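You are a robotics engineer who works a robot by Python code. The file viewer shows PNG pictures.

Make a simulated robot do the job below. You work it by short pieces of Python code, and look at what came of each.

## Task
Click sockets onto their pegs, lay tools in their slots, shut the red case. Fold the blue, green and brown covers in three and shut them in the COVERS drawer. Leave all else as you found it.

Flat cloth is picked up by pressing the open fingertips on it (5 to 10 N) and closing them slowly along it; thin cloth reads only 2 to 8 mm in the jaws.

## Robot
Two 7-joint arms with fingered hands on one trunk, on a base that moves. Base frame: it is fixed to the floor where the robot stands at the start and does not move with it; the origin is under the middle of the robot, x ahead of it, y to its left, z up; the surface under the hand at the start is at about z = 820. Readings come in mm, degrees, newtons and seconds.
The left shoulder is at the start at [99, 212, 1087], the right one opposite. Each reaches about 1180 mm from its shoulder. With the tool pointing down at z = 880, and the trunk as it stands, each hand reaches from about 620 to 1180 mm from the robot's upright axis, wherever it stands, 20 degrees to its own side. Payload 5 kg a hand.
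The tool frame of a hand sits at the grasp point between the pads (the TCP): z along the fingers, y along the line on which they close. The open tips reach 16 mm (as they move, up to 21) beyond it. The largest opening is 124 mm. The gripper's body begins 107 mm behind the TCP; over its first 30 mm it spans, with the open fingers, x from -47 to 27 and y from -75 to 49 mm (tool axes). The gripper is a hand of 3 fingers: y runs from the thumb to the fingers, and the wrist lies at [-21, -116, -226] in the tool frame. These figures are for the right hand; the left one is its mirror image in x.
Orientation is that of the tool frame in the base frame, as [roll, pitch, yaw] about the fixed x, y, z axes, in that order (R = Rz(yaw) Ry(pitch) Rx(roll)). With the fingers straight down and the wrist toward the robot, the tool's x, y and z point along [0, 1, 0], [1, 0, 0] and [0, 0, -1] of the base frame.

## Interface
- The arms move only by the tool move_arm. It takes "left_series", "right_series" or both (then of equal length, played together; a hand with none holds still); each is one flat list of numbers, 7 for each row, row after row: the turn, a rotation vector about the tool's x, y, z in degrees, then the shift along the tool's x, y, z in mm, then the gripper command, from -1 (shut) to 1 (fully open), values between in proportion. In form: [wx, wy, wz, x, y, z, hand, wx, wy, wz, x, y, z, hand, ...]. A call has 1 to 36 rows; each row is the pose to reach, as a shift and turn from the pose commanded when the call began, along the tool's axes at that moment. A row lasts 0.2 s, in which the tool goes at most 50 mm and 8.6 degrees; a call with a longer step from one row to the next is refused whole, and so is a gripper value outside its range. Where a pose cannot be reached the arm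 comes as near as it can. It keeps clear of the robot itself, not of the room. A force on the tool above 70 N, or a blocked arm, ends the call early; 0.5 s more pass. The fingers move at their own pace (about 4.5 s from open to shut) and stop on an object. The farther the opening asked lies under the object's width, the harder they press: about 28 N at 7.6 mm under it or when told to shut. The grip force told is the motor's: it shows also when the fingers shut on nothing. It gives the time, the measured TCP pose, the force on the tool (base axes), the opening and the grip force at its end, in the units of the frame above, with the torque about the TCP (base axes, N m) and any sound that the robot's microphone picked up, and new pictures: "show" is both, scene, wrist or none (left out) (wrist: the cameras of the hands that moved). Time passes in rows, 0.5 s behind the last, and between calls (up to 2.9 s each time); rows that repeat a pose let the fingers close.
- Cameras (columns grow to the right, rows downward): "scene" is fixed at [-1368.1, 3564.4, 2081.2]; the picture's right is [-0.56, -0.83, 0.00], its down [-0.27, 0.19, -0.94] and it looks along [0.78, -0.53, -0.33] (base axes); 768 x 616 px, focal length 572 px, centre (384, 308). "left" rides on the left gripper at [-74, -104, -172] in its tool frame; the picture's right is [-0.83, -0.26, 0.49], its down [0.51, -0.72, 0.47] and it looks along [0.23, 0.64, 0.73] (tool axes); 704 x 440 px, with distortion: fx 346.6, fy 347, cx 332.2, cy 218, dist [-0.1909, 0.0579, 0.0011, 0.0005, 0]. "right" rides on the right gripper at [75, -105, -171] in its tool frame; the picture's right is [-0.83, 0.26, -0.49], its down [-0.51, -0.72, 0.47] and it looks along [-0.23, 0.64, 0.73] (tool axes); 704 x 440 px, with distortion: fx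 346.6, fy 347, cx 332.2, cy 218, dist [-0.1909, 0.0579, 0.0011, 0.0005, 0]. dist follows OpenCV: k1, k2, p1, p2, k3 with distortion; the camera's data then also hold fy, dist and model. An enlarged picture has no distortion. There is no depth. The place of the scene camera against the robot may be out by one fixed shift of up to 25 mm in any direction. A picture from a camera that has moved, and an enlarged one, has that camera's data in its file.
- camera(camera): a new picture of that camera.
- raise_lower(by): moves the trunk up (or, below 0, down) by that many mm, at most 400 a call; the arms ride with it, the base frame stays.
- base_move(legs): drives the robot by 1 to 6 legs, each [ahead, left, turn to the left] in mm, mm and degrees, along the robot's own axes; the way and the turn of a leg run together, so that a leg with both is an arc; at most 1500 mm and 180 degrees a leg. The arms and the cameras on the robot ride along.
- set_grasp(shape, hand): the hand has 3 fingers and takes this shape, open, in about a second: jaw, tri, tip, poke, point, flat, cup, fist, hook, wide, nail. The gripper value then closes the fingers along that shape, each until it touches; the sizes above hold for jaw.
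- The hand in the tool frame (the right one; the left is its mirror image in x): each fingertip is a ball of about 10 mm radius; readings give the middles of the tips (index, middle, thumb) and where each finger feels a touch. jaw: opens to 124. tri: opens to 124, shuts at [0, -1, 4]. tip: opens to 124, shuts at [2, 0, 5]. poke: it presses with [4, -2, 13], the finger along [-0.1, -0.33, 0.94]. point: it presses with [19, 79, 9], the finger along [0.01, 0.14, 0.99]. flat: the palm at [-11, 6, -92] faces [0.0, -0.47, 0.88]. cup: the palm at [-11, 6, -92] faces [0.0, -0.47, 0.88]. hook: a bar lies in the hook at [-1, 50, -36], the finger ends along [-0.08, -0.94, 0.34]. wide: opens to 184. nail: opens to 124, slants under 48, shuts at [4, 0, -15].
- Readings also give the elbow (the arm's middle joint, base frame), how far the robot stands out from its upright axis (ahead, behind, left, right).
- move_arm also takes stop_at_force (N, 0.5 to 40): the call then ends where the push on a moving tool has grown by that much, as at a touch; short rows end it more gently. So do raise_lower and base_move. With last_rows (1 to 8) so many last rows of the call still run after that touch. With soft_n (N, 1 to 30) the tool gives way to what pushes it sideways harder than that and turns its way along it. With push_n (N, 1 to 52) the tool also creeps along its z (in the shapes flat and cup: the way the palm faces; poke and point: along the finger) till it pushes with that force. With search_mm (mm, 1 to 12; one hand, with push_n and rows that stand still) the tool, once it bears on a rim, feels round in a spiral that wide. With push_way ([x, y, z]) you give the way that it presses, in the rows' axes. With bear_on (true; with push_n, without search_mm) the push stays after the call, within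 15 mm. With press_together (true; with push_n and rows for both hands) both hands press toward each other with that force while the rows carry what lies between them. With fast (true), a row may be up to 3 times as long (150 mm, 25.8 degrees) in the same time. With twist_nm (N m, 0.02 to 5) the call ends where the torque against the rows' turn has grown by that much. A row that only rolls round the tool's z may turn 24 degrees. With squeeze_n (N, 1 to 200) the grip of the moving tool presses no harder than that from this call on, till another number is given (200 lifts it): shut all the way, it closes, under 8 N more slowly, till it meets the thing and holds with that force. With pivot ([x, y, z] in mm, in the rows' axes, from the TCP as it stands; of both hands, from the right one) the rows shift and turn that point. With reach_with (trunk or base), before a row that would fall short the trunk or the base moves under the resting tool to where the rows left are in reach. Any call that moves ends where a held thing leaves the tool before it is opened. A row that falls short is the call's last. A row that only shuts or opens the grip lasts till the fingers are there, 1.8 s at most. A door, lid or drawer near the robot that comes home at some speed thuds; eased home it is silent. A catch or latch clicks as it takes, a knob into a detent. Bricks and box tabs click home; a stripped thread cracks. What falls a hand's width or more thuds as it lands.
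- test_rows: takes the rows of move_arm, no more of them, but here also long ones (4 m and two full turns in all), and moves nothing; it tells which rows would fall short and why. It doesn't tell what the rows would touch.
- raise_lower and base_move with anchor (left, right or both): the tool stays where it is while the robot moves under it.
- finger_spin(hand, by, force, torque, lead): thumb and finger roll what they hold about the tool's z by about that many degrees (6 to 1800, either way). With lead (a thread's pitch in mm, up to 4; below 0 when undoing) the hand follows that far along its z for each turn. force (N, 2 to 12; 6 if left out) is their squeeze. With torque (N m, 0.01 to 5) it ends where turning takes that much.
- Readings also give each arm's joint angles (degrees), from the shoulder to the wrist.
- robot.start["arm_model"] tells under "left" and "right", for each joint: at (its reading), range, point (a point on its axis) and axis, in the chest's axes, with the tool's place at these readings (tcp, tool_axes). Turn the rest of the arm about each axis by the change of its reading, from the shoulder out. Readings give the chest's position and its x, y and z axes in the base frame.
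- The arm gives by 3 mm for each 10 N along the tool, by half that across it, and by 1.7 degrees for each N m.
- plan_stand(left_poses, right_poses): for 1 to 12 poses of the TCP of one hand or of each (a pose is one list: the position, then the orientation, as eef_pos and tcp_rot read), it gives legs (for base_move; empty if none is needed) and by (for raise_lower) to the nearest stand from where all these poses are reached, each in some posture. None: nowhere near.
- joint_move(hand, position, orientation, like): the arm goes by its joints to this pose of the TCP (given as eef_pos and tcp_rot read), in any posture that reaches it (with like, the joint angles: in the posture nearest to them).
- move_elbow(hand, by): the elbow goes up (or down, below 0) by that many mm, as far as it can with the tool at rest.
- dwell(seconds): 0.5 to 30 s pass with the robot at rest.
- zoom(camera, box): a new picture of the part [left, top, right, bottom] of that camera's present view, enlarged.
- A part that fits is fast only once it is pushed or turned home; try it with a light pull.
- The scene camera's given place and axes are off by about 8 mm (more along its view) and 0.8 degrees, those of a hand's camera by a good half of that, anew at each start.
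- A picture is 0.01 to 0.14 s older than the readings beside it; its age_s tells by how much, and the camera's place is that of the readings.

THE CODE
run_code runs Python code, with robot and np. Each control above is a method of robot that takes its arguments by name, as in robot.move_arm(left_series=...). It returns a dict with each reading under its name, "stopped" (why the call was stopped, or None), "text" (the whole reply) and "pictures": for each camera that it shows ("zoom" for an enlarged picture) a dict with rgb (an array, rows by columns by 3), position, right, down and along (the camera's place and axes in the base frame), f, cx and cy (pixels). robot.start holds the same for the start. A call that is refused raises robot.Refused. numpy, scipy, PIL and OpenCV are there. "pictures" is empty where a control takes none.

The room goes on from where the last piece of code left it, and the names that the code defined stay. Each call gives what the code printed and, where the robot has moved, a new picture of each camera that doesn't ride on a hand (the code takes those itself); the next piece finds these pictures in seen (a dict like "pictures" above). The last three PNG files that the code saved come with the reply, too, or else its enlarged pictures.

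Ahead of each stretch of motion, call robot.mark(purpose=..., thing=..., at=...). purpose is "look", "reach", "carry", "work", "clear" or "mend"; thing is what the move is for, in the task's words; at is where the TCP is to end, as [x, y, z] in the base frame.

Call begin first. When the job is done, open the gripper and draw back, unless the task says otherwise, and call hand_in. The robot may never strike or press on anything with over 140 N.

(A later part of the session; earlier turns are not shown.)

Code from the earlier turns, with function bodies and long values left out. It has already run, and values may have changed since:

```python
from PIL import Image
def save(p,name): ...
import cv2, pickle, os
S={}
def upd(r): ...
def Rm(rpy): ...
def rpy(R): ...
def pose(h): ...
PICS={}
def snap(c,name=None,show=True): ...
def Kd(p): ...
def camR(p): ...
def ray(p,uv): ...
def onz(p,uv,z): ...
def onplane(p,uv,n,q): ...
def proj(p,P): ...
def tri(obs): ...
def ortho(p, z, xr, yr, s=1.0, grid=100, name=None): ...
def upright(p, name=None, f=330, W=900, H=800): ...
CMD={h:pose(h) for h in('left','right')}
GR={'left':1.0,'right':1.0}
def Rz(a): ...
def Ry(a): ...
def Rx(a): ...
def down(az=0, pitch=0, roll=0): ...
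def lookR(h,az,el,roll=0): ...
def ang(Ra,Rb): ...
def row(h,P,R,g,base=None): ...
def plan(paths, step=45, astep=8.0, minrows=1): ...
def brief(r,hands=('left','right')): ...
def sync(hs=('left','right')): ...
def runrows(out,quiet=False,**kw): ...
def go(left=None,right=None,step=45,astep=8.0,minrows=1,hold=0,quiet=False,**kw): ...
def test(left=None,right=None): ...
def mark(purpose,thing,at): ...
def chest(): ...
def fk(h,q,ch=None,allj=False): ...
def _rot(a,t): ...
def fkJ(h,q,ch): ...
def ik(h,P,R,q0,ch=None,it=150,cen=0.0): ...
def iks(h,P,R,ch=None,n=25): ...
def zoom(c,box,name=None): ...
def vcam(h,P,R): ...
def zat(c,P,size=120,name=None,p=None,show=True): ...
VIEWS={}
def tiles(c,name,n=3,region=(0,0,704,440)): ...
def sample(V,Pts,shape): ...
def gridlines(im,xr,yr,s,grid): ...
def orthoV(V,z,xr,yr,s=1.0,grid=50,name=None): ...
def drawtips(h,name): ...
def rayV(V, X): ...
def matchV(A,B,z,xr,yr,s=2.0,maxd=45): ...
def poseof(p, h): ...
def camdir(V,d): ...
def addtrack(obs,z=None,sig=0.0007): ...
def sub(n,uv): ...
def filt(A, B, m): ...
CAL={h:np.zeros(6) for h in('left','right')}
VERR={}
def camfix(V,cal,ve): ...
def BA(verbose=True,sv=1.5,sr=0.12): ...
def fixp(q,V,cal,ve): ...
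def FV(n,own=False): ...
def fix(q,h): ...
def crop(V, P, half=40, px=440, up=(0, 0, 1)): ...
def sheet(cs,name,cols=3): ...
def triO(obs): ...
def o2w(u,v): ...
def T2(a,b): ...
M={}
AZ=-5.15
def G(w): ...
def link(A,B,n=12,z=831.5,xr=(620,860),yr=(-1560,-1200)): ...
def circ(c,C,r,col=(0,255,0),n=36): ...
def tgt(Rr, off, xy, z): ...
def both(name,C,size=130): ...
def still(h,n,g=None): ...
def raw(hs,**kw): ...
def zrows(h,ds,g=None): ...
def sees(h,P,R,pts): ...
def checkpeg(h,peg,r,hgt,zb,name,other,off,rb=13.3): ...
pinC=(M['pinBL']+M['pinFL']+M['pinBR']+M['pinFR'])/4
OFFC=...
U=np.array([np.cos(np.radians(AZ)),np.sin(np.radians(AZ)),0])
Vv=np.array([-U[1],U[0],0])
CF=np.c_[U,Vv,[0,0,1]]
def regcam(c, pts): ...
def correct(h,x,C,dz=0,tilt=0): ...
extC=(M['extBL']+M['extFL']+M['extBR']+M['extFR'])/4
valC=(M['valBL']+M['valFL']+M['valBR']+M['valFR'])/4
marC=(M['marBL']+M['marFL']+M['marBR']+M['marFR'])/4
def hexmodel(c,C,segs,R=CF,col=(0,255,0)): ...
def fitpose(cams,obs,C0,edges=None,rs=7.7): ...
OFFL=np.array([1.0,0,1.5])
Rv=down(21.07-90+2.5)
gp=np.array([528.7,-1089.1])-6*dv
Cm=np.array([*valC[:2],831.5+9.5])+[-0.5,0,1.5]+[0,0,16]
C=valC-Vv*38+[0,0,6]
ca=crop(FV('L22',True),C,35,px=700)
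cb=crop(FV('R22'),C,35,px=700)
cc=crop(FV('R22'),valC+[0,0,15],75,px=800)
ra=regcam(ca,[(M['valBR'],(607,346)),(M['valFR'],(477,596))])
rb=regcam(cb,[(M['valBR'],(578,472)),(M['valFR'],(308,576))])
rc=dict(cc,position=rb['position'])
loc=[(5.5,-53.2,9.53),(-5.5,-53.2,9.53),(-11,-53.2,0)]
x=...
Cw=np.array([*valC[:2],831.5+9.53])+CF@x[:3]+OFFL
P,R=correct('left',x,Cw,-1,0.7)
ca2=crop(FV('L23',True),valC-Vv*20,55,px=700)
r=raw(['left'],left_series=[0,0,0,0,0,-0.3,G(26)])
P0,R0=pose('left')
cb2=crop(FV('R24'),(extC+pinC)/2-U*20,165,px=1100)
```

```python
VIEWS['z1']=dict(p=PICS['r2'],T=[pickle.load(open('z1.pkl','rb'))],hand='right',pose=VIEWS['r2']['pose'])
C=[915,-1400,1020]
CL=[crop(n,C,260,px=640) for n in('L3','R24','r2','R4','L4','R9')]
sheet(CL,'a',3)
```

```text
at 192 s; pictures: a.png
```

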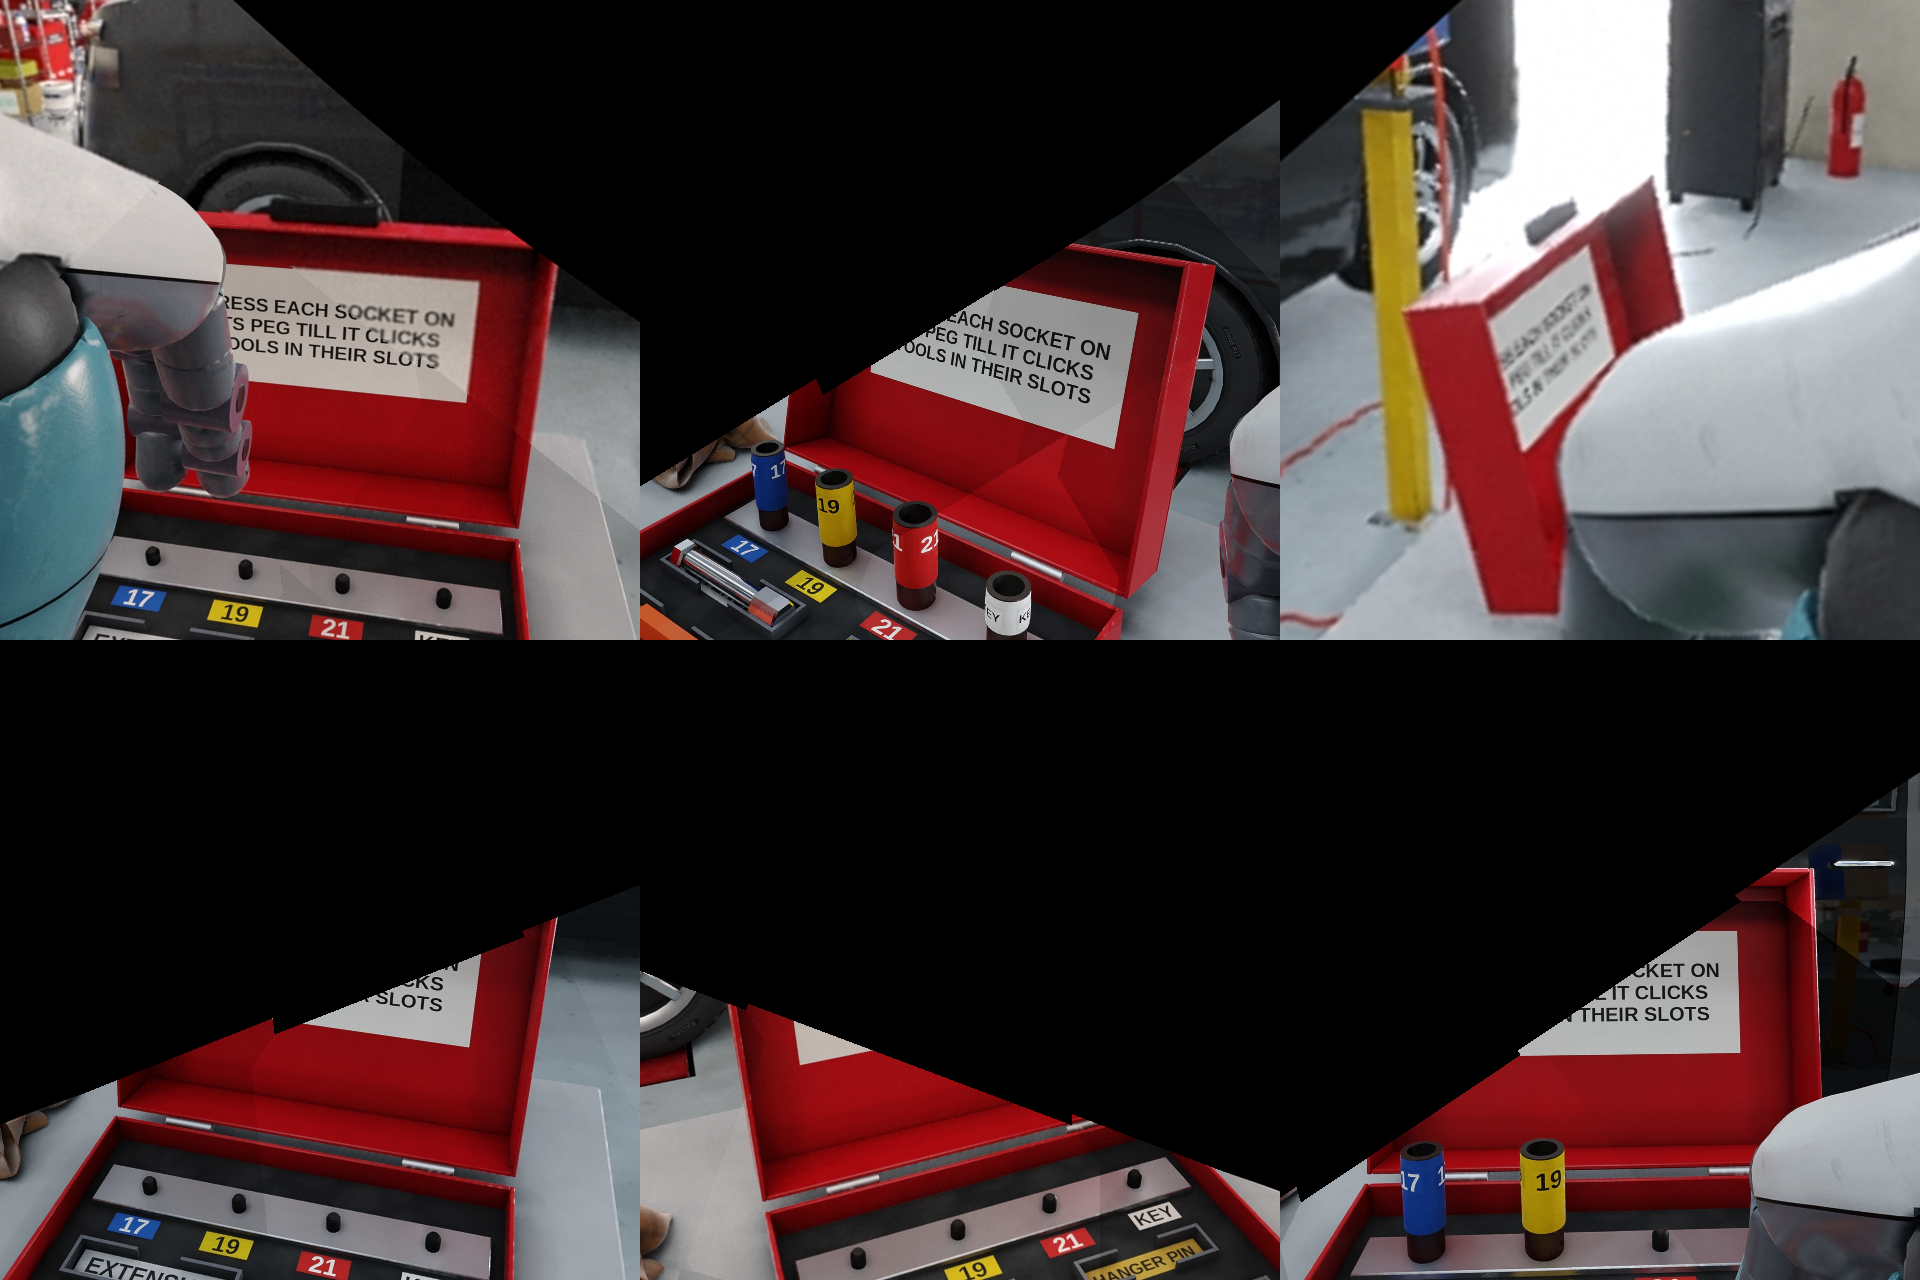

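```python
O=M['rimFR'].copy()  # front right outer corner of the rim
def loc(X): return CF.T@(X-O)
print('hinge',loc(M['hingeL']),'rimBL',loc(M['rimBL']))
X,e=tri([(CL[1],(1187-640,264)),(CL[2],(1651-1280,176)),(CL[5],(1813-1280,868-640))]);print('rim top right',X,loc(X),e);LT=X
X,e=tri([(CL[1],(1126-640,597)),(CL[0],(518,528)),(CL[3],(516,1176-640))]);print('rim bottom right',X,loc(X),e);LB=X
for n,uv in(('top back right',(1216-640,265)),('bottom back right',(1158-640,570))):
    X=onplane(CL[1],uv,Vv,O);print(n,loc(X))
zz=FV('z1');zz=fixp(pickle.load(open('z1.pkl','rb')),VIEWS['r2'],CAL['right'],VERR['r2'])
for n,uv in(('L top front',(313,168)),('L top back',(261,125)),('L bot back',(127,381)),('L bot front',(165,422))):
    print(n,loc(onplane(zz,uv,Vv,O+Vv*360)))
cT=crop('L3',[925,-1400,1110],70,px=700);cU=crop(dict(p=zz,T=[]),[925,-1400,1110],70,px=700)
sheet([cT,cU],'a',2)
```

```text
hinge [241.6 309.5   4.2] rimBL [239.9 359.2   0.1]
rim top right [  914.9 -1576.8  1093.9] [304.4   1.1 237.9] [3.0, 3.3, 1.5]
rim bottom right [  854.8 -1571.5   862.4] [244.1   0.9   6.4] [0.2, 0.8, 0.9]
top back right [361.2  -0.  222.4]
bottom back right [305.6   0.  -10.3]
L top front [-640.8  360.  2173.1]
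L top back [-701.   360.  1935.6]
L bot back [-204.9  360.  1373. ]
L bot front [-155.5  360.  1443.3]
at 192 s; pictures: a.png
```

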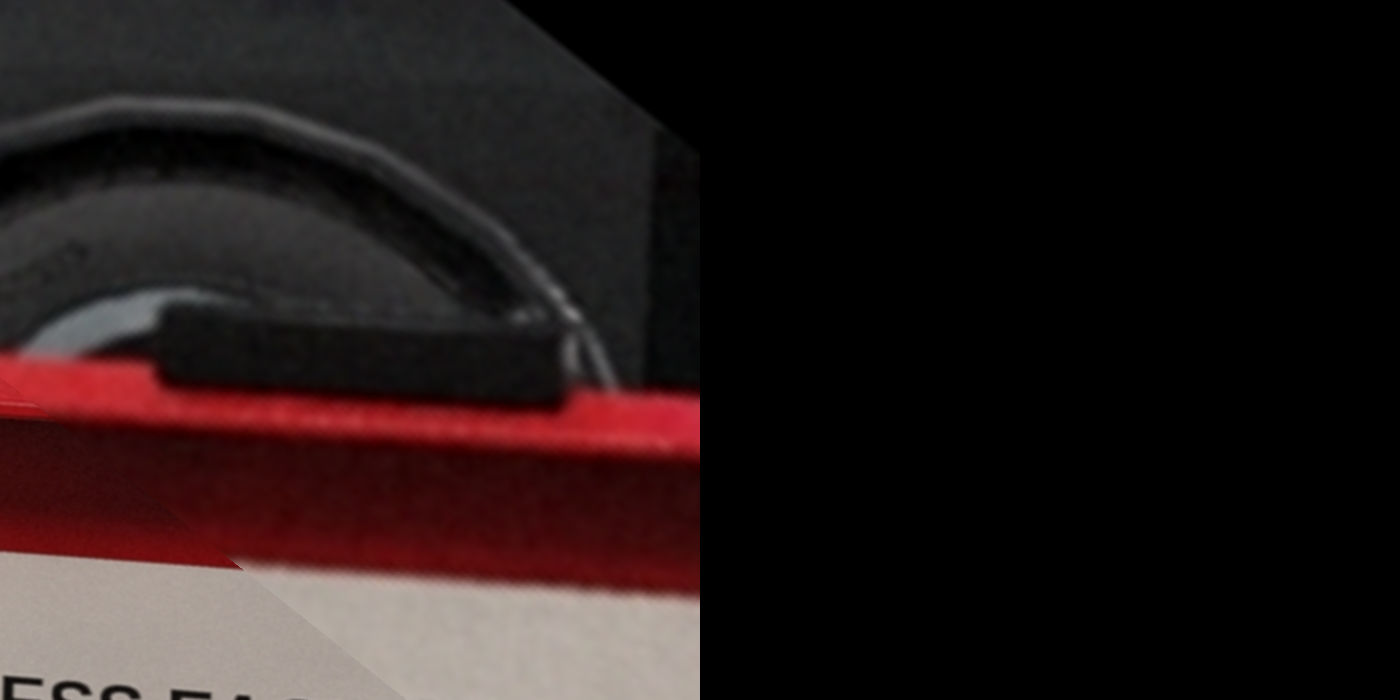

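```python
H0=O+CF@[244.4,180,1.5]
def lidR(th):  # columns: s (hinge to free edge), left, t (rim to lid top)
    a=np.radians(th);s=-U*np.cos(a)+np.array([0,0,1])*np.sin(a);t=U*np.sin(a)+np.array([0,0,1])*np.cos(a);return np.c_[s,Vv,t]
L=lidR(104.6)
print('rim corner',L.T@(LT-H0))
b=onplane(cT,[(160,381),(566,405),(350,428),(100,360)],L[:,0],H0+L[:,0]*244);print((b-H0)@L)
t0=((b-H0)@L)[:2,2].mean()
print((onplane(cT,[(162,316),(563,336),(162,306)],L[:,2],H0+L[:,2]*t0)-H0)@L)
print((onplane(CL[2],[(1530-1280,244),(1525-1280,228),(1538-1280,243)],Vv,H0+Vv*40)-H0)@L)
print((onplane(CL[2],[(1482-1280,305),(1405-1280,312)],Vv,H0+Vv*180)-H0)@L)
T=H0+L@[256,0,t0+4];print('tab',T)
def gripR(th,phi):  # fingers point along -s, turned by phi
    return down(AZ,90-th+phi)
for h in('left','right'):
  for phi0,phi1 in((45,-15),(60,0),(30,-30)):
    q=S[h+'_joint angles']
    for th in(104.6,70,35,0):
        phi=phi1+(phi0-phi1)*th/104.6
        q,e,el,m=ik(h,H0+lidR(th)@[256,0,t0+4],gripR(th,phi),q,cen=1);print(h,th,round(90-th+phi),np.round(q),round(e),round(m))
```

```text
rim corner [ 243.9 -178.9   -1.5]
[[244.   46.7  30.2]
 [244.  -42.3  33. ]
 [244.   -4.5 -23. ]
 [244.   68.6  61.4]]
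[[258.2  47.1  31.6]
 [259.  -41.   31.6]
 [260.4  47.1  31.6]]
[[248.9  40.   23.8]
 [262.   40.   24.5]
 [248.7  40.   16.9]]
[[243.3 180.   -3.1]
 [245.7 180.   57.3]]
tab [  969.8 -1402.1  1096.2]
left 104.6 30 [  95.  -12. -129.   11.   64.  -22.   69.] 25 9
left 70 45 [ 77.  13. -74.  73. -14. -56.  81.] 0 36
left 35 60 [ 51.  15. -61.  90. -52. -57.  85.] 0 38
left 0 75 [ 41.  13. -67.  75. -89. -64. 116.] 0 36
left 104.6 45 [ 86. -14. -52.   8. -47. -19.  96.] 3 6
left 70 60 [  53.  -23. -107.    2. -107.  -51.  172.] 502 0
left 35 75 [ 57. -23. -88.   2. -90. -81. 172.] 196 0
left 0 90 [ 56. -23. -87.   2. -91. -90. 172.] 131 0
left 104.6 15 [  95.   -9. -107.   14.   71.  -34.   43.] 71 12
left 70 30 [ 84.  12. -76.  70.  10. -59.  71.] 0 35
left 35 45 [ 58.  16. -64.  93. -27. -64.  74.] 0 39
left 0 60 [ 38.  13. -60.  85. -70. -54.  97.] 0 36
right 104.6 30 [ 86.   7. -64.  31.  19. -31.  48.] 0 29
right 70 45 [ 66.  25. -55.  83. -13. -49.  68.] 0 48
right 35 60 [ 40.  26. -45.  99. -50. -46.  82.] 0 45
right 0 75 [ 35.  27. -59.  84. -91. -59. 122.] 0 50
right 104.6 45 [ 77.   9. -52.  40. -20. -25.  71.] 0 32
right 70 60 [ 55.  20. -44.  81. -43. -38.  79.] 0 43
right 35 75 [ 38.  24. -45.  92. -82. -45. 107.] 0 47
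right 0 90 [  42.   24.  -71.   71. -100.  -76.  135.] 0 37
right 104.6 15 [ 96.   1. -96.  14.  73. -33.  27.] 26 12
right 70 30 [ 82.  29. -74.  79.  14. -54.  67.] 0 52
right 35 45 [ 54.  33. -59. 102. -22. -58.  75.] 0 42
right 0 60 [ 31.  26. -49.  94. -70. -46. 100.] 0 49
at 192 s; pictures: none, as the robot has not moved
```

```python
def side(h,th,s=190,t=32,gap=0): return H0+lidR(th)@[s,(180+gap)*(1 if h=='left' else -1),t]
def pokeR(h,inw,dn,roll=0):
    sg=-1 if h=='left' else 1
    return down(AZ+sg*inw,90-dn,0)@Rz(roll*sg)
FD={'right':np.array([-0.1,-0.33,0.94]),'left':np.array([0.1,-0.33,0.94])}
cp,cR=chest()
for fwd in(0,100):
  ch=(cp+U*fwd,cR)
  for inw,dn in((50,10),(60,10),(65,0),(55,0),(70,10)):
    for h in('left','right'):
        R=pokeR(h,inw,dn);n=Vv*(1 if h=='right' else -1);q=S[h+'_joint angles'];o=[]
        for th in(104.6,50,0):
            q,e,el,m=ik(h,side(h,th),R,q,ch,cen=1);o.append((round(e),round(m)))
        print(fwd,inw,dn,h,'finger off normal',round(np.degrees(np.arccos(R@FD[h]@n))),'n in tool',np.round(R.T@n,2).tolist(),o,np.round(q))
```

```text
0 50 10 left finger off normal 53 n in tool [-0.64, 0.13, 0.75] [(97, 0), (610, 0), (635, 0)] [ 80. -23. -83.   2.  33. 115. 112.]
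0 50 10 right finger off normal 53 n in tool [0.64, 0.13, 0.75] [(113, 12), (0, 31), (0, 27)] [  48.    7.   36.   34.  103.  -88. -115.]
0 60 10 left finger off normal 45 n in tool [-0.5, 0.15, 0.85] [(125, 12), (0, 20), (0, 26)] [ 58.  19. -62.  28.  13.  77.  45.]
0 60 10 right finger off normal 45 n in tool [0.5, 0.15, 0.85] [(135, 4), (15, 4), (9, 16)] [  56.   12.   36.   18.   98.  -96. -117.]
0 65 0 left finger off normal 36 n in tool [-0.42, 0.0, 0.91] [(153, 12), (29, 12), (27, 12)] [ 62.  13. -82.  14.  34.  93.  46.]
0 65 0 right finger off normal 36 n in tool [0.42, 0.0, 0.91] [(139, 6), (39, 6), (39, 6)] [  59.   14.   32.    8.  107. -101. -120.]
0 55 0 left finger off normal 45 n in tool [-0.57, 0.0, 0.82] [(126, 3), (1, 7), (2, 7)] [ 59.   9. -59.   9.  18.  91.  42.]
0 55 0 right finger off normal 45 n in tool [0.57, 0.0, 0.82] [(139, 15), (18, 15), (19, 15)] [  54.   10.   41.   17.  103.  -98. -122.]
0 70 10 left finger off normal 39 n in tool [-0.34, 0.16, 0.93] [(155, 12), (26, 12), (17, 15)] [  58.    4.   23.   17.  102.  -95. -118.]
0 70 10 right finger off normal 39 n in tool [0.34, 0.16, 0.93] [(171, 0), (46, 0), (38, 0)] [  64.   18.   16.    2.  111. -103. -121.]
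100 50 10 left finger off normal 53 n in tool [-0.64, 0.13, 0.75] [(19, 0), (1227, 0), (1670, 0)] [170.  25. -14.   2.  81.  51. 172.]
100 50 10 right finger off normal 53 n in tool [0.64, 0.13, 0.75] [(35, 4), (1379, 0), (1432, 0)] [ 170.  -23.  -15.    2.   89. -114. -172.]
100 60 10 left finger off normal 45 n in tool [-0.5, 0.15, 0.85] [(47, 15), (0, 57), (0, 51)] [ 46.  33. -62.  60.  17.  64.  37.]
100 60 10 right finger off normal 45 n in tool [0.5, 0.15, 0.85] [(67, 13), (0, 30), (0, 24)] [  36.    9.   25.   51.  115.  -91. -104.]
100 65 0 left finger off normal 36 n in tool [-0.42, 0.0, 0.91] [(63, 18), (0, 41), (0, 33)] [ 47.  24. -55.  44.  11.  82.  43.]
100 65 0 right finger off normal 36 n in tool [0.42, 0.0, 0.91] [(97, 0), (1334, 0), (1384, 0)] [ 170.  -23.  -47.    2.   90. -113. -172.]
100 55 0 left finger off normal 45 n in tool [-0.57, 0.0, 0.82] [(53, 12), (0, 52), (0, 43)] [ 42.  27. -53.  54.  17.  72.  33.]
100 55 0 right finger off normal 45 n in tool [0.57, 0.0, 0.82] [(65, 5), (1331, 0), (1406, 0)] [ 170.  -23.  -30.    2.   89. -113. -172.]
100 70 10 left finger off normal 39 n in tool [-0.34, 0.16, 0.93] [(77, 12), (0, 45), (0, 40)] [ 50.  29. -62.  50.   9.  75.  47.]
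100 70 10 right finger off normal 39 n in tool [0.34, 0.16, 0.93] [(98, 12), (0, 20), (0, 15)] [  43.   13.   20.   38.  116. -100. -105.]
at 192 s; pictures: none, as the robot has not moved
```

```python
def lidpose(th,phi,w,tb=13.0,sb=255.0):
    # thumb ball at (sb,tb) of the lid, hand turned by phi against the lid
    R=down(AZ,90-th+phi);B=H0+lidR(th)@[sb,0,tb]
    return B-R@[3,-(w/2+11),-16],R
for fwd in(130,150,170):
    ch=(cp+U*fwd,cR);q=S['right_joint angles']
    for th,phi,w in((104.6,4,6),(80,2,6),(55,0,6),(40,0,45),(20,-12,45),(0,-25,45)):
        P,R=lidpose(th,phi,w);q,e,el,m=ik('right',P,R,q,ch,cen=1);J=fkJ('right',q,ch)[2]
        print(fwd,th,P,np.round(q),round(e),round(m),'elbow',el,'wrist',J[5])
```

```text
130 104.6 [  958.2 -1404.1  1082.7] [ 93.  10. -72.  37.  60. -70.  27.] 0 33 elbow [  458.2 -1539.6  1309.3] wrist [  884.2 -1418.9  1325.6]
130 80 [  856.5 -1394.9  1098.1] [ 84.  32. -73.  88.  34. -69.  59.] 0 46 elbow [  378.9 -1708.8  1248.4] wrist [  695.1 -1401.8  1294.6]
130 55 [  756.4 -1385.9  1068.8] [ 61.  38. -63. 112.  -5. -70.  71.] 0 32 elbow [  281.7 -1747.4  1121.5] wrist [  531.2 -1387.1  1187. ]
130 40 [  718.3 -1382.5  1046.7] [ 41.  35. -51. 116. -32. -61.  72.] 0 28 elbow [  193.9 -1717.4  1018.3] wrist [  470.2 -1381.6  1103. ]
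130 20 [  667.9 -1377.9   976.9] [ 24.  29. -43. 114. -58. -50.  81.] 0 30 elbow [   90.7 -1675.2   949.5] wrist [  414.4 -1376.5   998.2]
130 0 [  645.5 -1375.9   894.1] [ 18.  28. -45. 103. -84. -49. 104.] 0 41 elbow [   53.7 -1657.3   933.2] wrist [  391.3 -1374.5   884.5]
150 104.6 [  958.2 -1404.1  1082.7] [ 93.  14. -74.  45.  61. -71.  32.] 0 37 elbow [  470.  -1574.8  1303.7] wrist [  884.2 -1418.9  1325.6]
150 80 [  856.5 -1394.9  1098.1] [ 84.  34. -74.  92.  34. -70.  61.] 0 45 elbow [  391.9 -1722.1  1251.3] wrist [  695.1 -1401.9  1294.6]
150 55 [  756.4 -1385.9  1068.8] [ 60.  39. -63. 115.  -5. -72.  72.] 0 29 elbow [  294.3 -1755.5  1120.5] wrist [  531.2 -1387.1  1187. ]
150 40 [  718.3 -1382.5  1046.7] [ 39.  35. -51. 118. -33. -62.  72.] 0 26 elbow [  201.9 -1722.9  1014.3] wrist [  470.2 -1381.6  1103. ]
150 20 [  667.9 -1377.9   976.9] [ 22.  30. -43. 116. -58. -51.  80.] 0 28 elbow [   95.4 -1679.9   947.6] wrist [  414.4 -1376.5   998.2]
150 0 [  645.5 -1375.9   894.1] [ 16.  28. -46. 105. -84. -50. 103.] 0 39 elbow [   58.8 -1663.3   933.2] wrist [  391.3 -1374.5   884.5]
170 104.6 [  958.2 -1404.1  1082.7] [ 93.  18. -76.  53.  61. -73.  36.] 0 41 elbow [  481.9 -1603.1  1301.5] wrist [  884.2 -1418.9  1325.6]
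170 80 [  856.5 -1394.9  1098.1] [ 84.  35. -75.  96.  34. -71.  64.] 0 44 elbow [  405.1 -1734.4  1253.9] wrist [  695.1 -1401.9  1294.6]
170 55 [  756.4 -1385.9  1068.8] [ 60.  40. -64. 118.  -6. -74.  72.] 0 26 elbow [  306.7 -1762.9  1118.8] wrist [  531.2 -1387.1  1187. ]
170 40 [  718.3 -1382.5  1046.7] [ 37.  36. -51. 121. -34. -64.  71.] 0 23 elbow [  209.3 -1727.3  1009.7] wrist [  470.2 -1381.6  1103. ]
170 20 [  667.9 -1377.9   976.9] [ 19.  30. -43. 118. -60. -51.  80.] 0 26 elbow [   99.5 -1683.8   945.8] wrist [  414.4 -1376.5   998.1]
170 0 [  645.5 -1375.9   894.1] [ 15.  29. -46. 107. -85. -51. 103.] 0 37 elbow [   64.2 -1669.2   933.8] wrist [  391.3 -1374.5   884.5]
at 192 s; pictures: none, as the robot has not moved
```

```python
Pg,Rg=lidpose(104.6,3,6);Pg=Pg+OFFC
mark('reach','lid of the red case',Pg)
r=upd(robot.base_move(legs=[[130,0,0]]));brief(r);sync();print(S['robot x, y, heading'])
pre=Pg+L[:,0]*48
go(right=[([745,-1650,1150],down(15,-3),G(34),35),(pre+[-45,-25,28],Rg,G(34),42),(pre,Rg,G(34),20)])
tiles('right','R25',3,(100,120,460,440));save(VIEWS['R25']['p'],'b.png')
c=crop(FV('R25',True),T+OFFC+Vv*20,60,px=900)
def poly(c,pts,col=(0,255,0),closed=True):
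    cv2.polylines(c['rgb'],[np.round(proj(c,pts)*8).astype(np.int32)],closed,col,1,cv2.LINE_AA,3)
Hh=H0+OFFC
for s in(244,261): poly(c,[Hh+L@[s,v,t] for v,t in((44,23),(44,31),(-44,31),(-44,23))])
poly(c,[Hh+L@[244,v,t] for v,t in((180,-1.5),(180,60),(-180,60),(-180,-1.5))],(0,255,255))
save(c,'a.png')
```

```text
t 193.8 stopped: None
  left [718.2, -1090.2, 1009.7] [179.8, -0.2, 70.2] F [-0.1, -0.3, 0.3] w 45.0 gf 0.0 q [80, 54, -79, 107, 52, -59, 43] el [340, -686, 1259]
  right [689.2, -1709.5, 1039.6] [179.8, -0.1, 114.8] F [0.4, 0.8, -0.6] w 40.1 gf 0.2 q [78, 67, -71, 92, 85, -51, -7] el [165, -1892, 1286]
[-11.4, -1242.0, -4.4]
t 197.2 stopped: None
  right [966.4, -1403.5, 1126.7] [-168.4, -0.1, 85.0] F [-0.6, 0.0, -0.5] w 33.4 gf 0.0 q [98, 8, -75, 30, 66, -71, 24] el [466, -1516, 1345]
   > right joints allow a turn about the tool's z of: [30.0, -20.0]
at 197 s; pictures: scene, b.png, a.png
```

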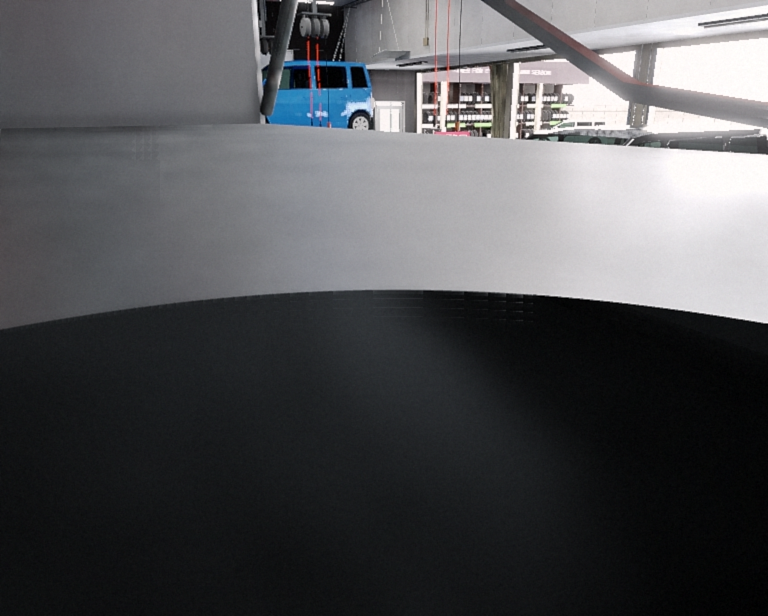

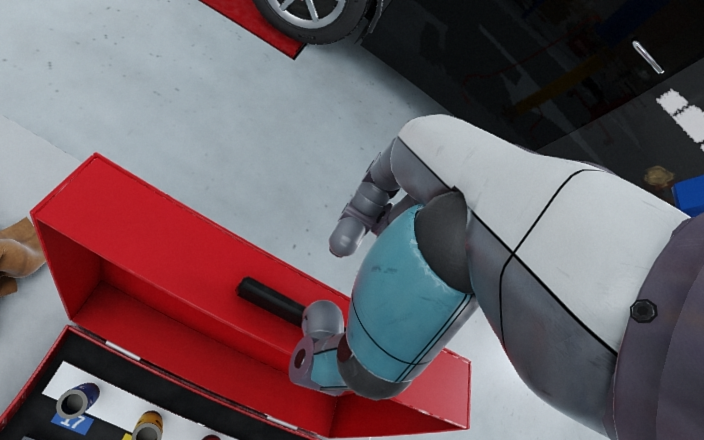

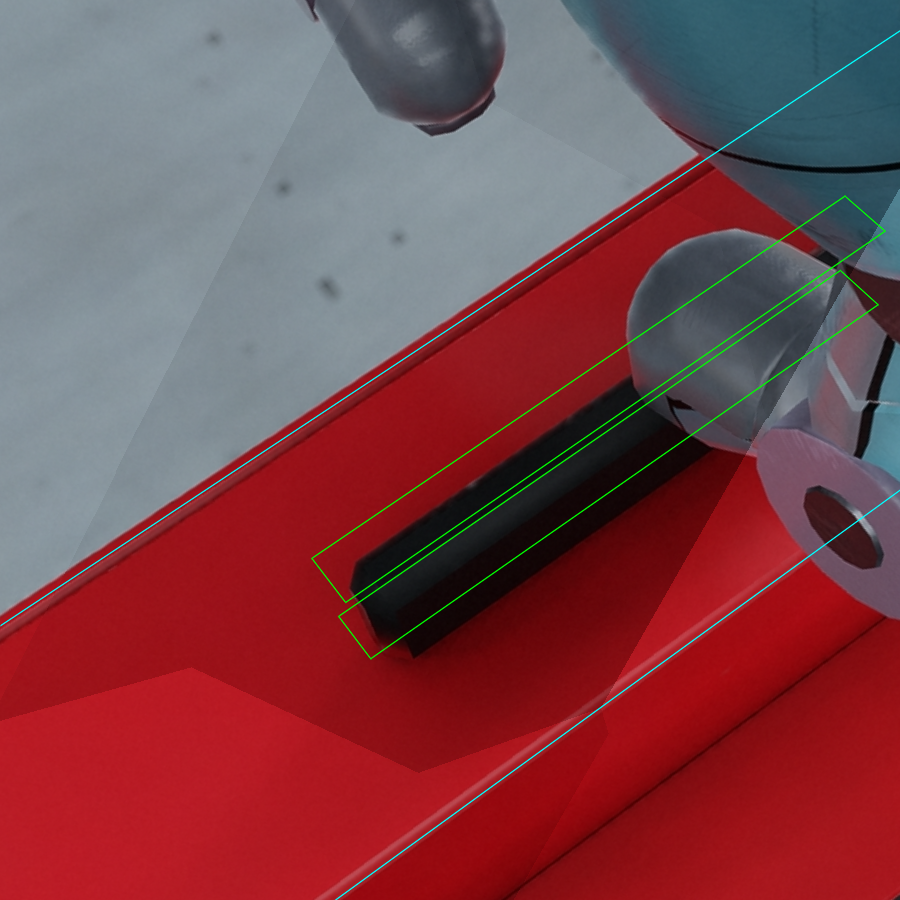

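```python
z=fix(zat('right',T+OFFC+Vv*35,90),'right');c2=crop(dict(p=z,T=[]),Hh+L@[250,36,22],20,px=700)
im=(255*(c2['rgb']/255.)**0.45).astype(np.uint8);Image.fromarray(im).save('a.png')
p=FV('R25',True)['p']
print((onplane(c,[(413,657),(700,450),(320,898),(600,700),(0,612),(695,156)],L[:,0],Hh+L[:,0]*244)-Hh)@L)
for n,C in(('LF',Hh+L@[244,180,-1.5]),('LB',Hh+L@[244,180,60]),('RF',Hh+L@[244,-180,-1.5]),('RB',Hh+L@[244,-180,60]),('hingeLc',Hh+L@[4,180,-1.5])): print(n,proj(p,C))
cs=[crop(dict(p=fix(zat('right',C,60),'right'),T=[]),C,15,px=350) for C in(Hh+L@[244,180,-1.5],Hh+L@[244,180,60],Hh+L@[244,-180,-1.5],M['rimBL']+OFFC)]
for k in cs: cv2.drawMarker(k['rgb'],(175,175),(0,255,0))
sheet(cs,'b',4)
```

```text
[[244.   39.4  19.5]
 [244.   -9.6  20.3]
 [244.   66.9  -0.2]
 [244.   23.7  -0.7]
 [244.   81.3  61.9]
 [244.  -41.9  61.5]]
LF [[ 21.1 209.5]]
LB [[ 89.3 149.6]]
RF [[468.7 429.2]]
RB [[469.6 361.3]]
hingeLc [[ 61.9 321.8]]
at 197 s; pictures: a.png, b.png
```

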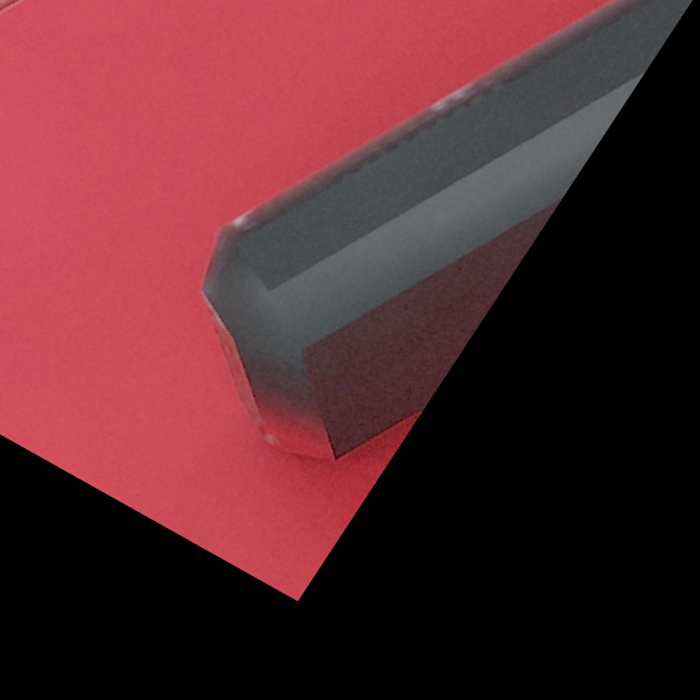

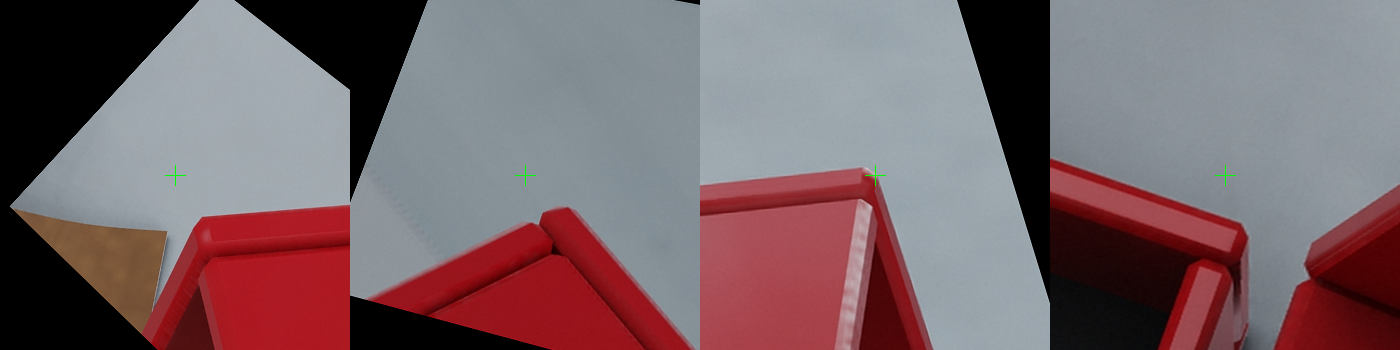

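```python
print(L.T@(Pg-Hh))
r=go(right=[(Pg+L[:,0]*14,Rg,G(30),15),(Pg-L[:,0]*7,Rg,G(30),2.5)],stop_at_force=2)
print(L.T@(pose('right')[0]-Hh))
r=raw(['right'],right_series=[0,0,0,0,0,-0.3,-1]*2,squeeze_n=9);GR['right']=-1
print(S['right_fingertips']);print(L.T@(pose('right')[0]-Hh))
save(zat('right',T+OFFC,200),'a.png')
```

```text
[239.8  -3.   27.8]
t 200.8 stopped: stopped in row 11 (right hand): the force on the tool changed by as much as was asked; the commanded pose now lies on the row's line, as far along as the tool got
  right [953.6, -1402.2, 1078.6] [-168.4, -0.1, 85.0] F [0.1, 0.2, 0.6] w 30.0 gf 0.1 q [94, 11, -77, 37, 65, -69, 28] el [459, -1542, 1316]
   > right_touch: [-, -, [3.2, -26.7, -5.8]]
   > right joints allow a turn about the tool's z of: [40.0, -30.0]
   > stopped in row 11 (right hand): the force on the tool changed by as much as was asked; the commanded pose now lies on the row's line, as far along as the tool got
[238.1  -3.4  27.8]
t 203.1 stopped: None
  right [953.0, -1401.7, 1078.5] [-168.5, 0.0, 85.1] F [-5.2, -0.6, -0.2] w 4.0 gf 8.5 q [94, 11, -77, 37, 65, -69, 28] el [459, -1543, 1316]
   > right_touch: [[5.9, -1.8, -15.1], -, [3.1, -9.5, -15.6]]
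   > right joints allow a turn about the tool's z of: [40.0, -30.0]
[[6.9, 6.2, -15.6], [-12.9, -4.5, -68.4], [3.0, -18.1, -17.5]]
[237.8  -2.9  27.2]
at 203 s; pictures: scene, a.png
```

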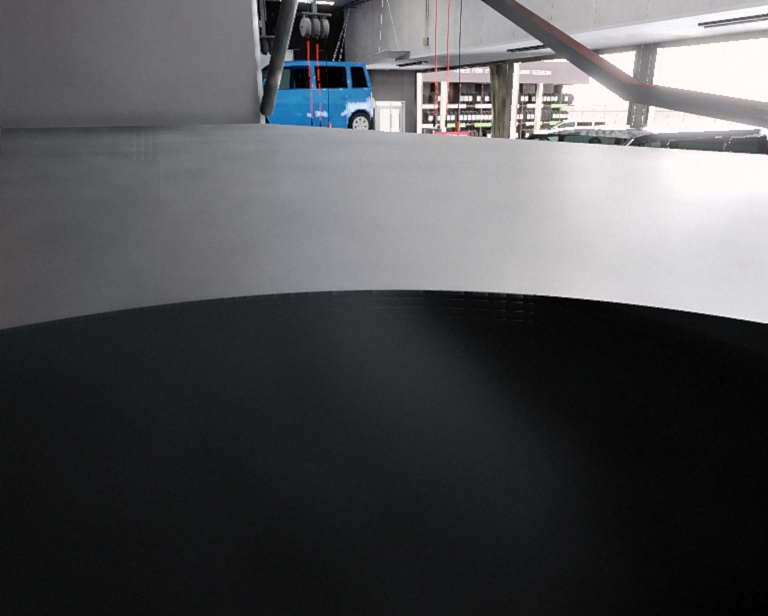

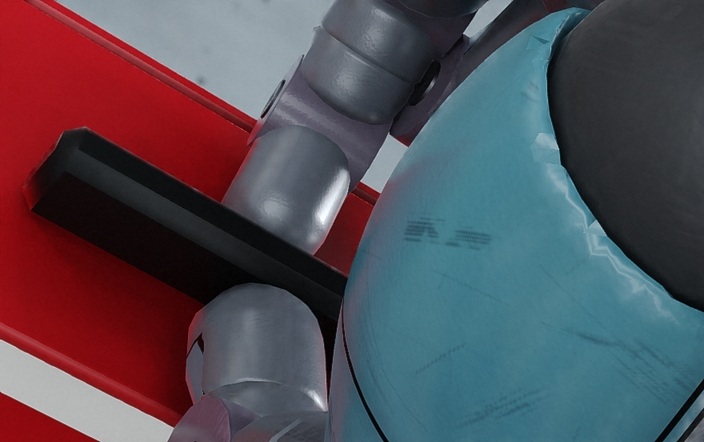

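```python
Hc=Hh+L@[-1.5,0,-1.0]
P0,R0=pose('right');sync(['right'])
def arc(th,P0=P0,R0=R0,th0=104.6):
    Q=lidR(th)@lidR(th0).T;return Hc+Q@(P0-Hc),Q@R0
mark('work','lid of the red case',arc(0)[0])
way=[arc(t)+(None,) for t in(102.5,99,94,88,82,76,70,64,58.5,54.5,52)]
r=go(right=way,hold=1)
print(S['right_fingertips'],S['right_moment'],lidR(52).T@S['right_ft_force'])
save(snap('left'),'a.png');save(zat('right',pose('right')[0],260),'b.png')
```

```text
t 206.1 stopped: None
  right [741.7, -1381.5, 1061.3] [139.0, 0.0, 84.8] F [-2.0, 1.5, 1.4] w 4.0 gf 9.0 q [76, 43, -86, 114, -11, -72, 91] el [307, -1775, 1204]
   > right_touch: [[4.8, 0.1, -12.7], -, [2.6, -9.9, -14.7]]
   > right joints allow a turn about the tool's z of: [130.0, -100.0]
[[5.6, 8.1, -15.9], [-12.7, -4.0, -71.1], [3.4, -17.0, -16.7]] [-0.02, -0.04, -0.11] [ 2.4  1.3 -0.8]
at 206 s; pictures: scene, a.png, b.png
```

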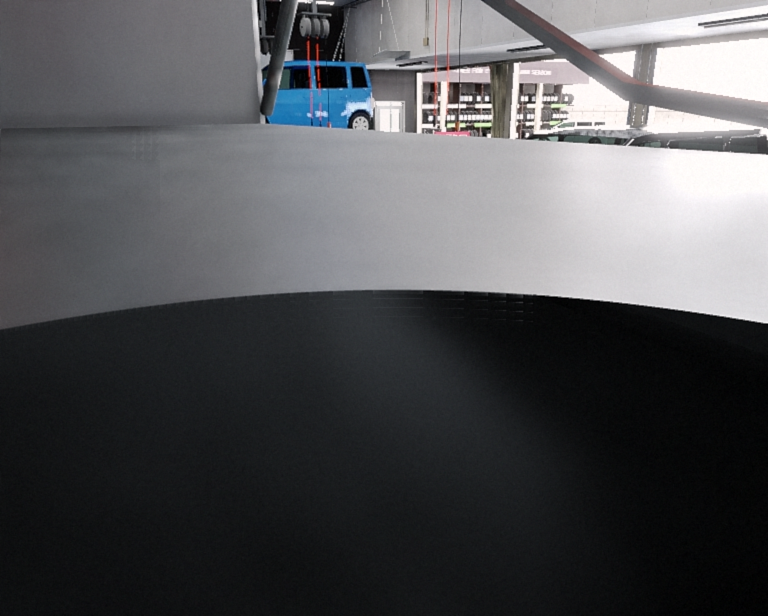

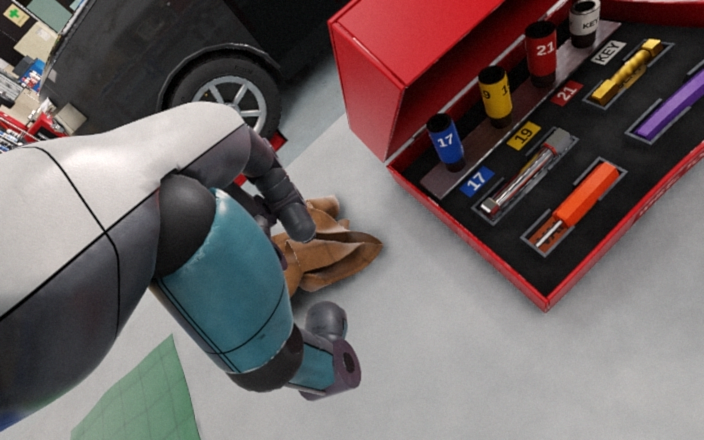

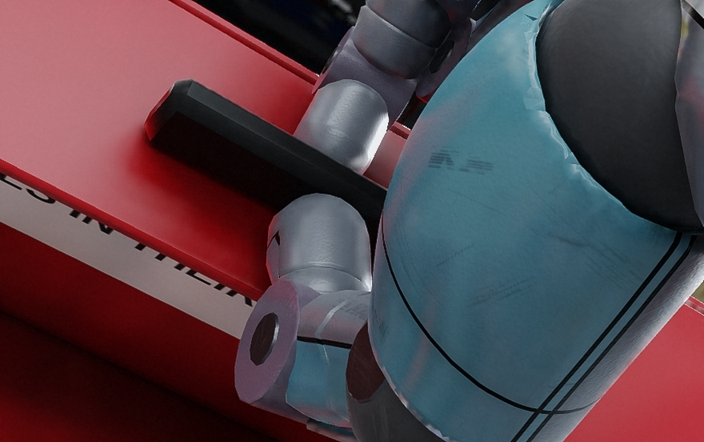

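```python
Pn,Rn=CMD['right'];B0=lidR(52).T@(Pn+Rn@[3,-17,-16.7]-Hc);print('thumb in lid frame',B0)
def lp(th,phi,yt,ds=0,dt=0):
    R=down(AZ,90-th+phi);B=Hc+lidR(th)@(B0+[ds,0,dt]);return B-R@[3,yt,-16.3],R
way=[]
for th,w in((50,12),(48,18),(46,24),(44,30),(42,36),(40,42),(38,47),(35.5,47)):
    way.append(lp(th,3 if th>37 else 1,-max(17,w/2+10.5),0.5)+(G(w),))
for th,phi in((32,-3),(27,-8),(22,-13),(17,-17),(12,-21),(8,-23)):
    way.append(lp(th,phi,-34,1)+(G(47),))
r=go(right=way,hold=1)
print(S['right_fingertips'],S['right_moment'],lidR(8).T@S['right_ft_force'])
print(fkJ('right',S['right_joint angles'],chest())[2][3:])
save(snap('left'),'a.png');save(zat('right',pose('right')[0],300),'b.png')
```

```text
thumb in lid frame [255.1   0.   10.3]
t 209.6 stopped: None
  right [642.6, -1372.1, 921.4] [121.3, 0.1, 84.7] F [-7.4, 1.9, -1.1] w 50.0 gf 0.1 q [59, 41, -96, 110, -52, -82, 109] el [250, -1758, 1101]
   > right_touch: [-, -, [-3.7, -33.9, -1.7]]
   > right joints allow a turn about the tool's z of: [170.0, -310.0]
[[3.0, 32.4, -15.5], [-12.3, -4.6, -56.5], [1.2, -39.3, -10.7]] [0.03, 0.23, -0.15] [ 7.3  1.2 -2.1]
[[  249.4 -1758.5  1101.1]
 [  309.7 -1644.3  1033.3]
 [  389.1 -1370.4   939.4]
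 [  443.6 -1375.4   944.7]]
at 210 s; pictures: scene, a.png, b.png
```

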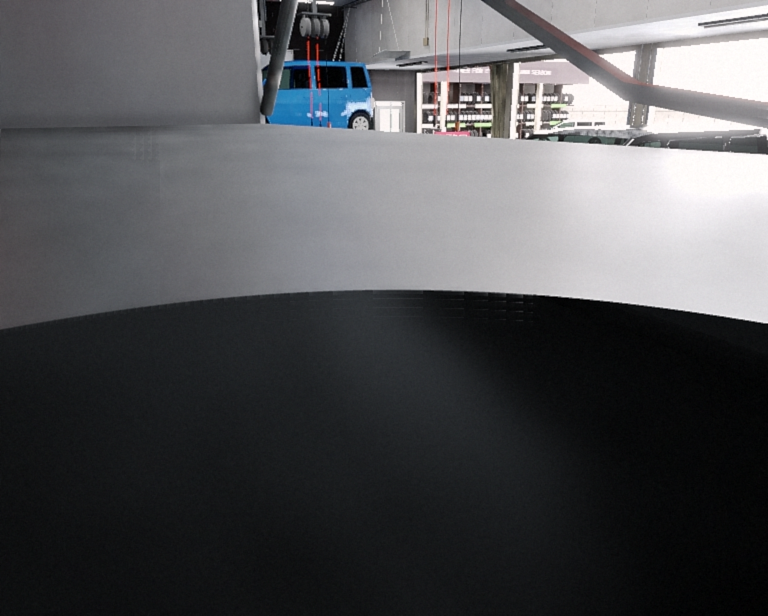

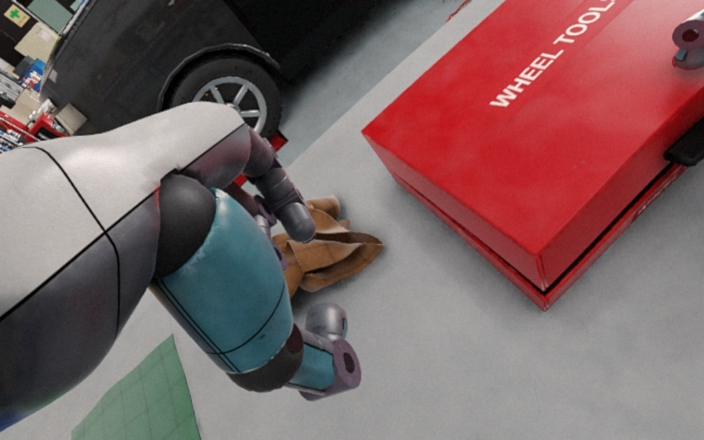

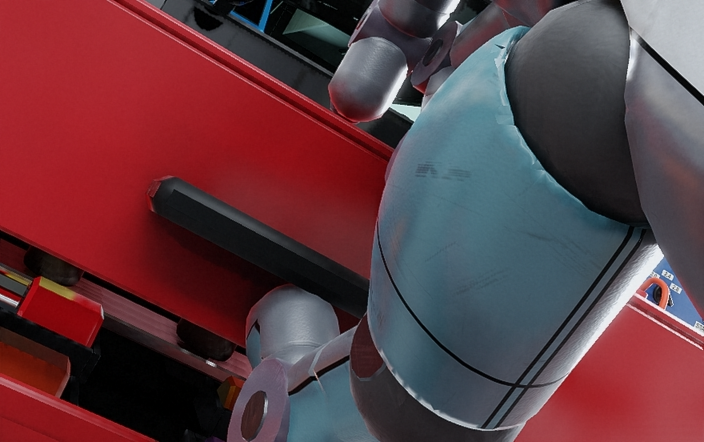

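```python
way=[lp(th,phi,-34,ds)+(G(47),) for th,phi,ds in((6,-24,3.5),(4,-24.5,4.5),(2.7,-25,4.5),(1.7,-25,4.5),(0.9,-25,4.5),(0.2,-25,4.5),(-0.4,-25,5))]
r=go(right=way,hold=1)
print(S['right_fingertips'],S['right_moment'])
save(zat('left',[640,-1260,860],260),'a.png');save(zat('right',pose('right')[0],300),'b.png')
```

```text
t 211.9 stopped: None
  right [636.2, -1371.7, 889.5] [114.5, 0.1, 84.8] F [0.6, -0.5, 7.9] w 48.8 gf 7.3 q [56, 38, -98, 103, -62, -85, 115] el [245, -1741, 1077]
   > right_touch: [[-3.3, 29.1, -5.8], -, [2.3, -24.5, -18.4]]
   > right joints allow a turn about the tool's z of: [170.0, -290.0]
   > heard: thud
[[3.6, 35.5, -15.4], [-12.9, -2.6, -69.6], [2.6, -32.8, -14.0]] [0.0, -0.01, -0.05]
at 212 s; pictures: scene, a.png, b.png
```

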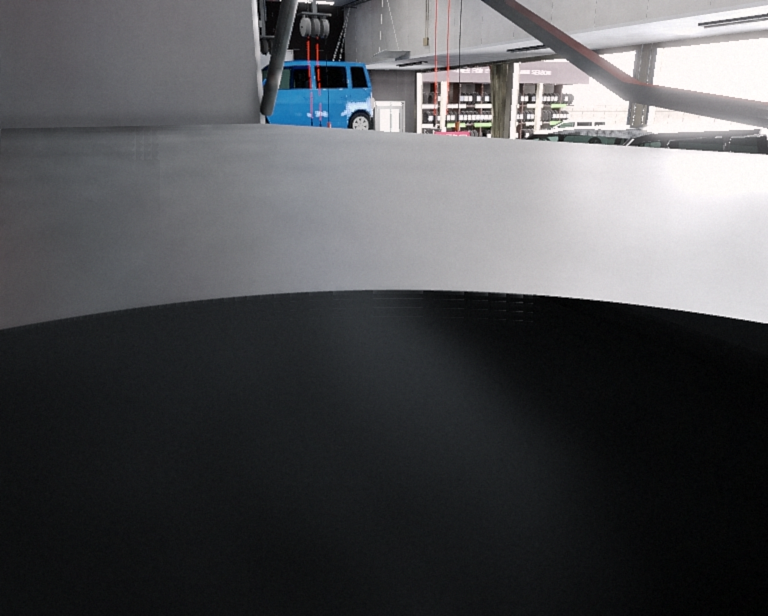

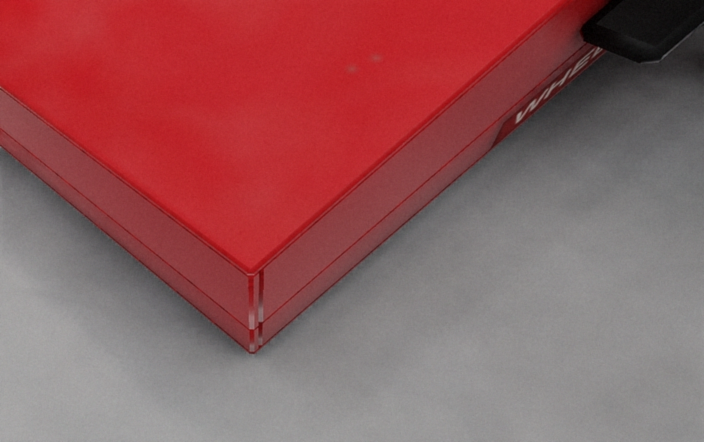

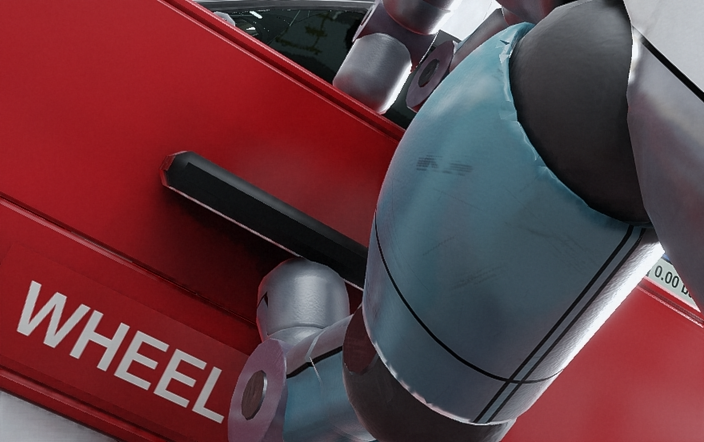

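```python
mark('clear','red case',[590,-1560,1040])
P0,R0=pose('right');sync(['right'])
go(right=[(P0+[-3,0,1],down(AZ,69),G(50)),(P0-U*14+[0,0,2],down(AZ,70),G(50)),(P0-U*45+[0,0,8],down(AZ,66),G(50),16),(P0-U*70+[0,-20,70],down(AZ,42),G(60),30),([590,-1560,1040],down(AZ+5,5),G(80),35)])
save(snap('right'),'a.png');save(snap('left'),'b.png')
tiles('left','L26',3,(200,120,460,380))
```

```text
t 215.0 stopped: None
  right [590.5, -1560.6, 1038.0] [175.2, -0.1, 89.9] F [0.2, 0.4, -0.3] w 78.8 gf 0.0 q [84, 69, -85, 124, 42, -60, 63] el [152, -1900, 1306]
   > right joints allow a turn about the tool's z of: [110.0, -220.0]
at 215 s; pictures: scene, a.png, b.png
```

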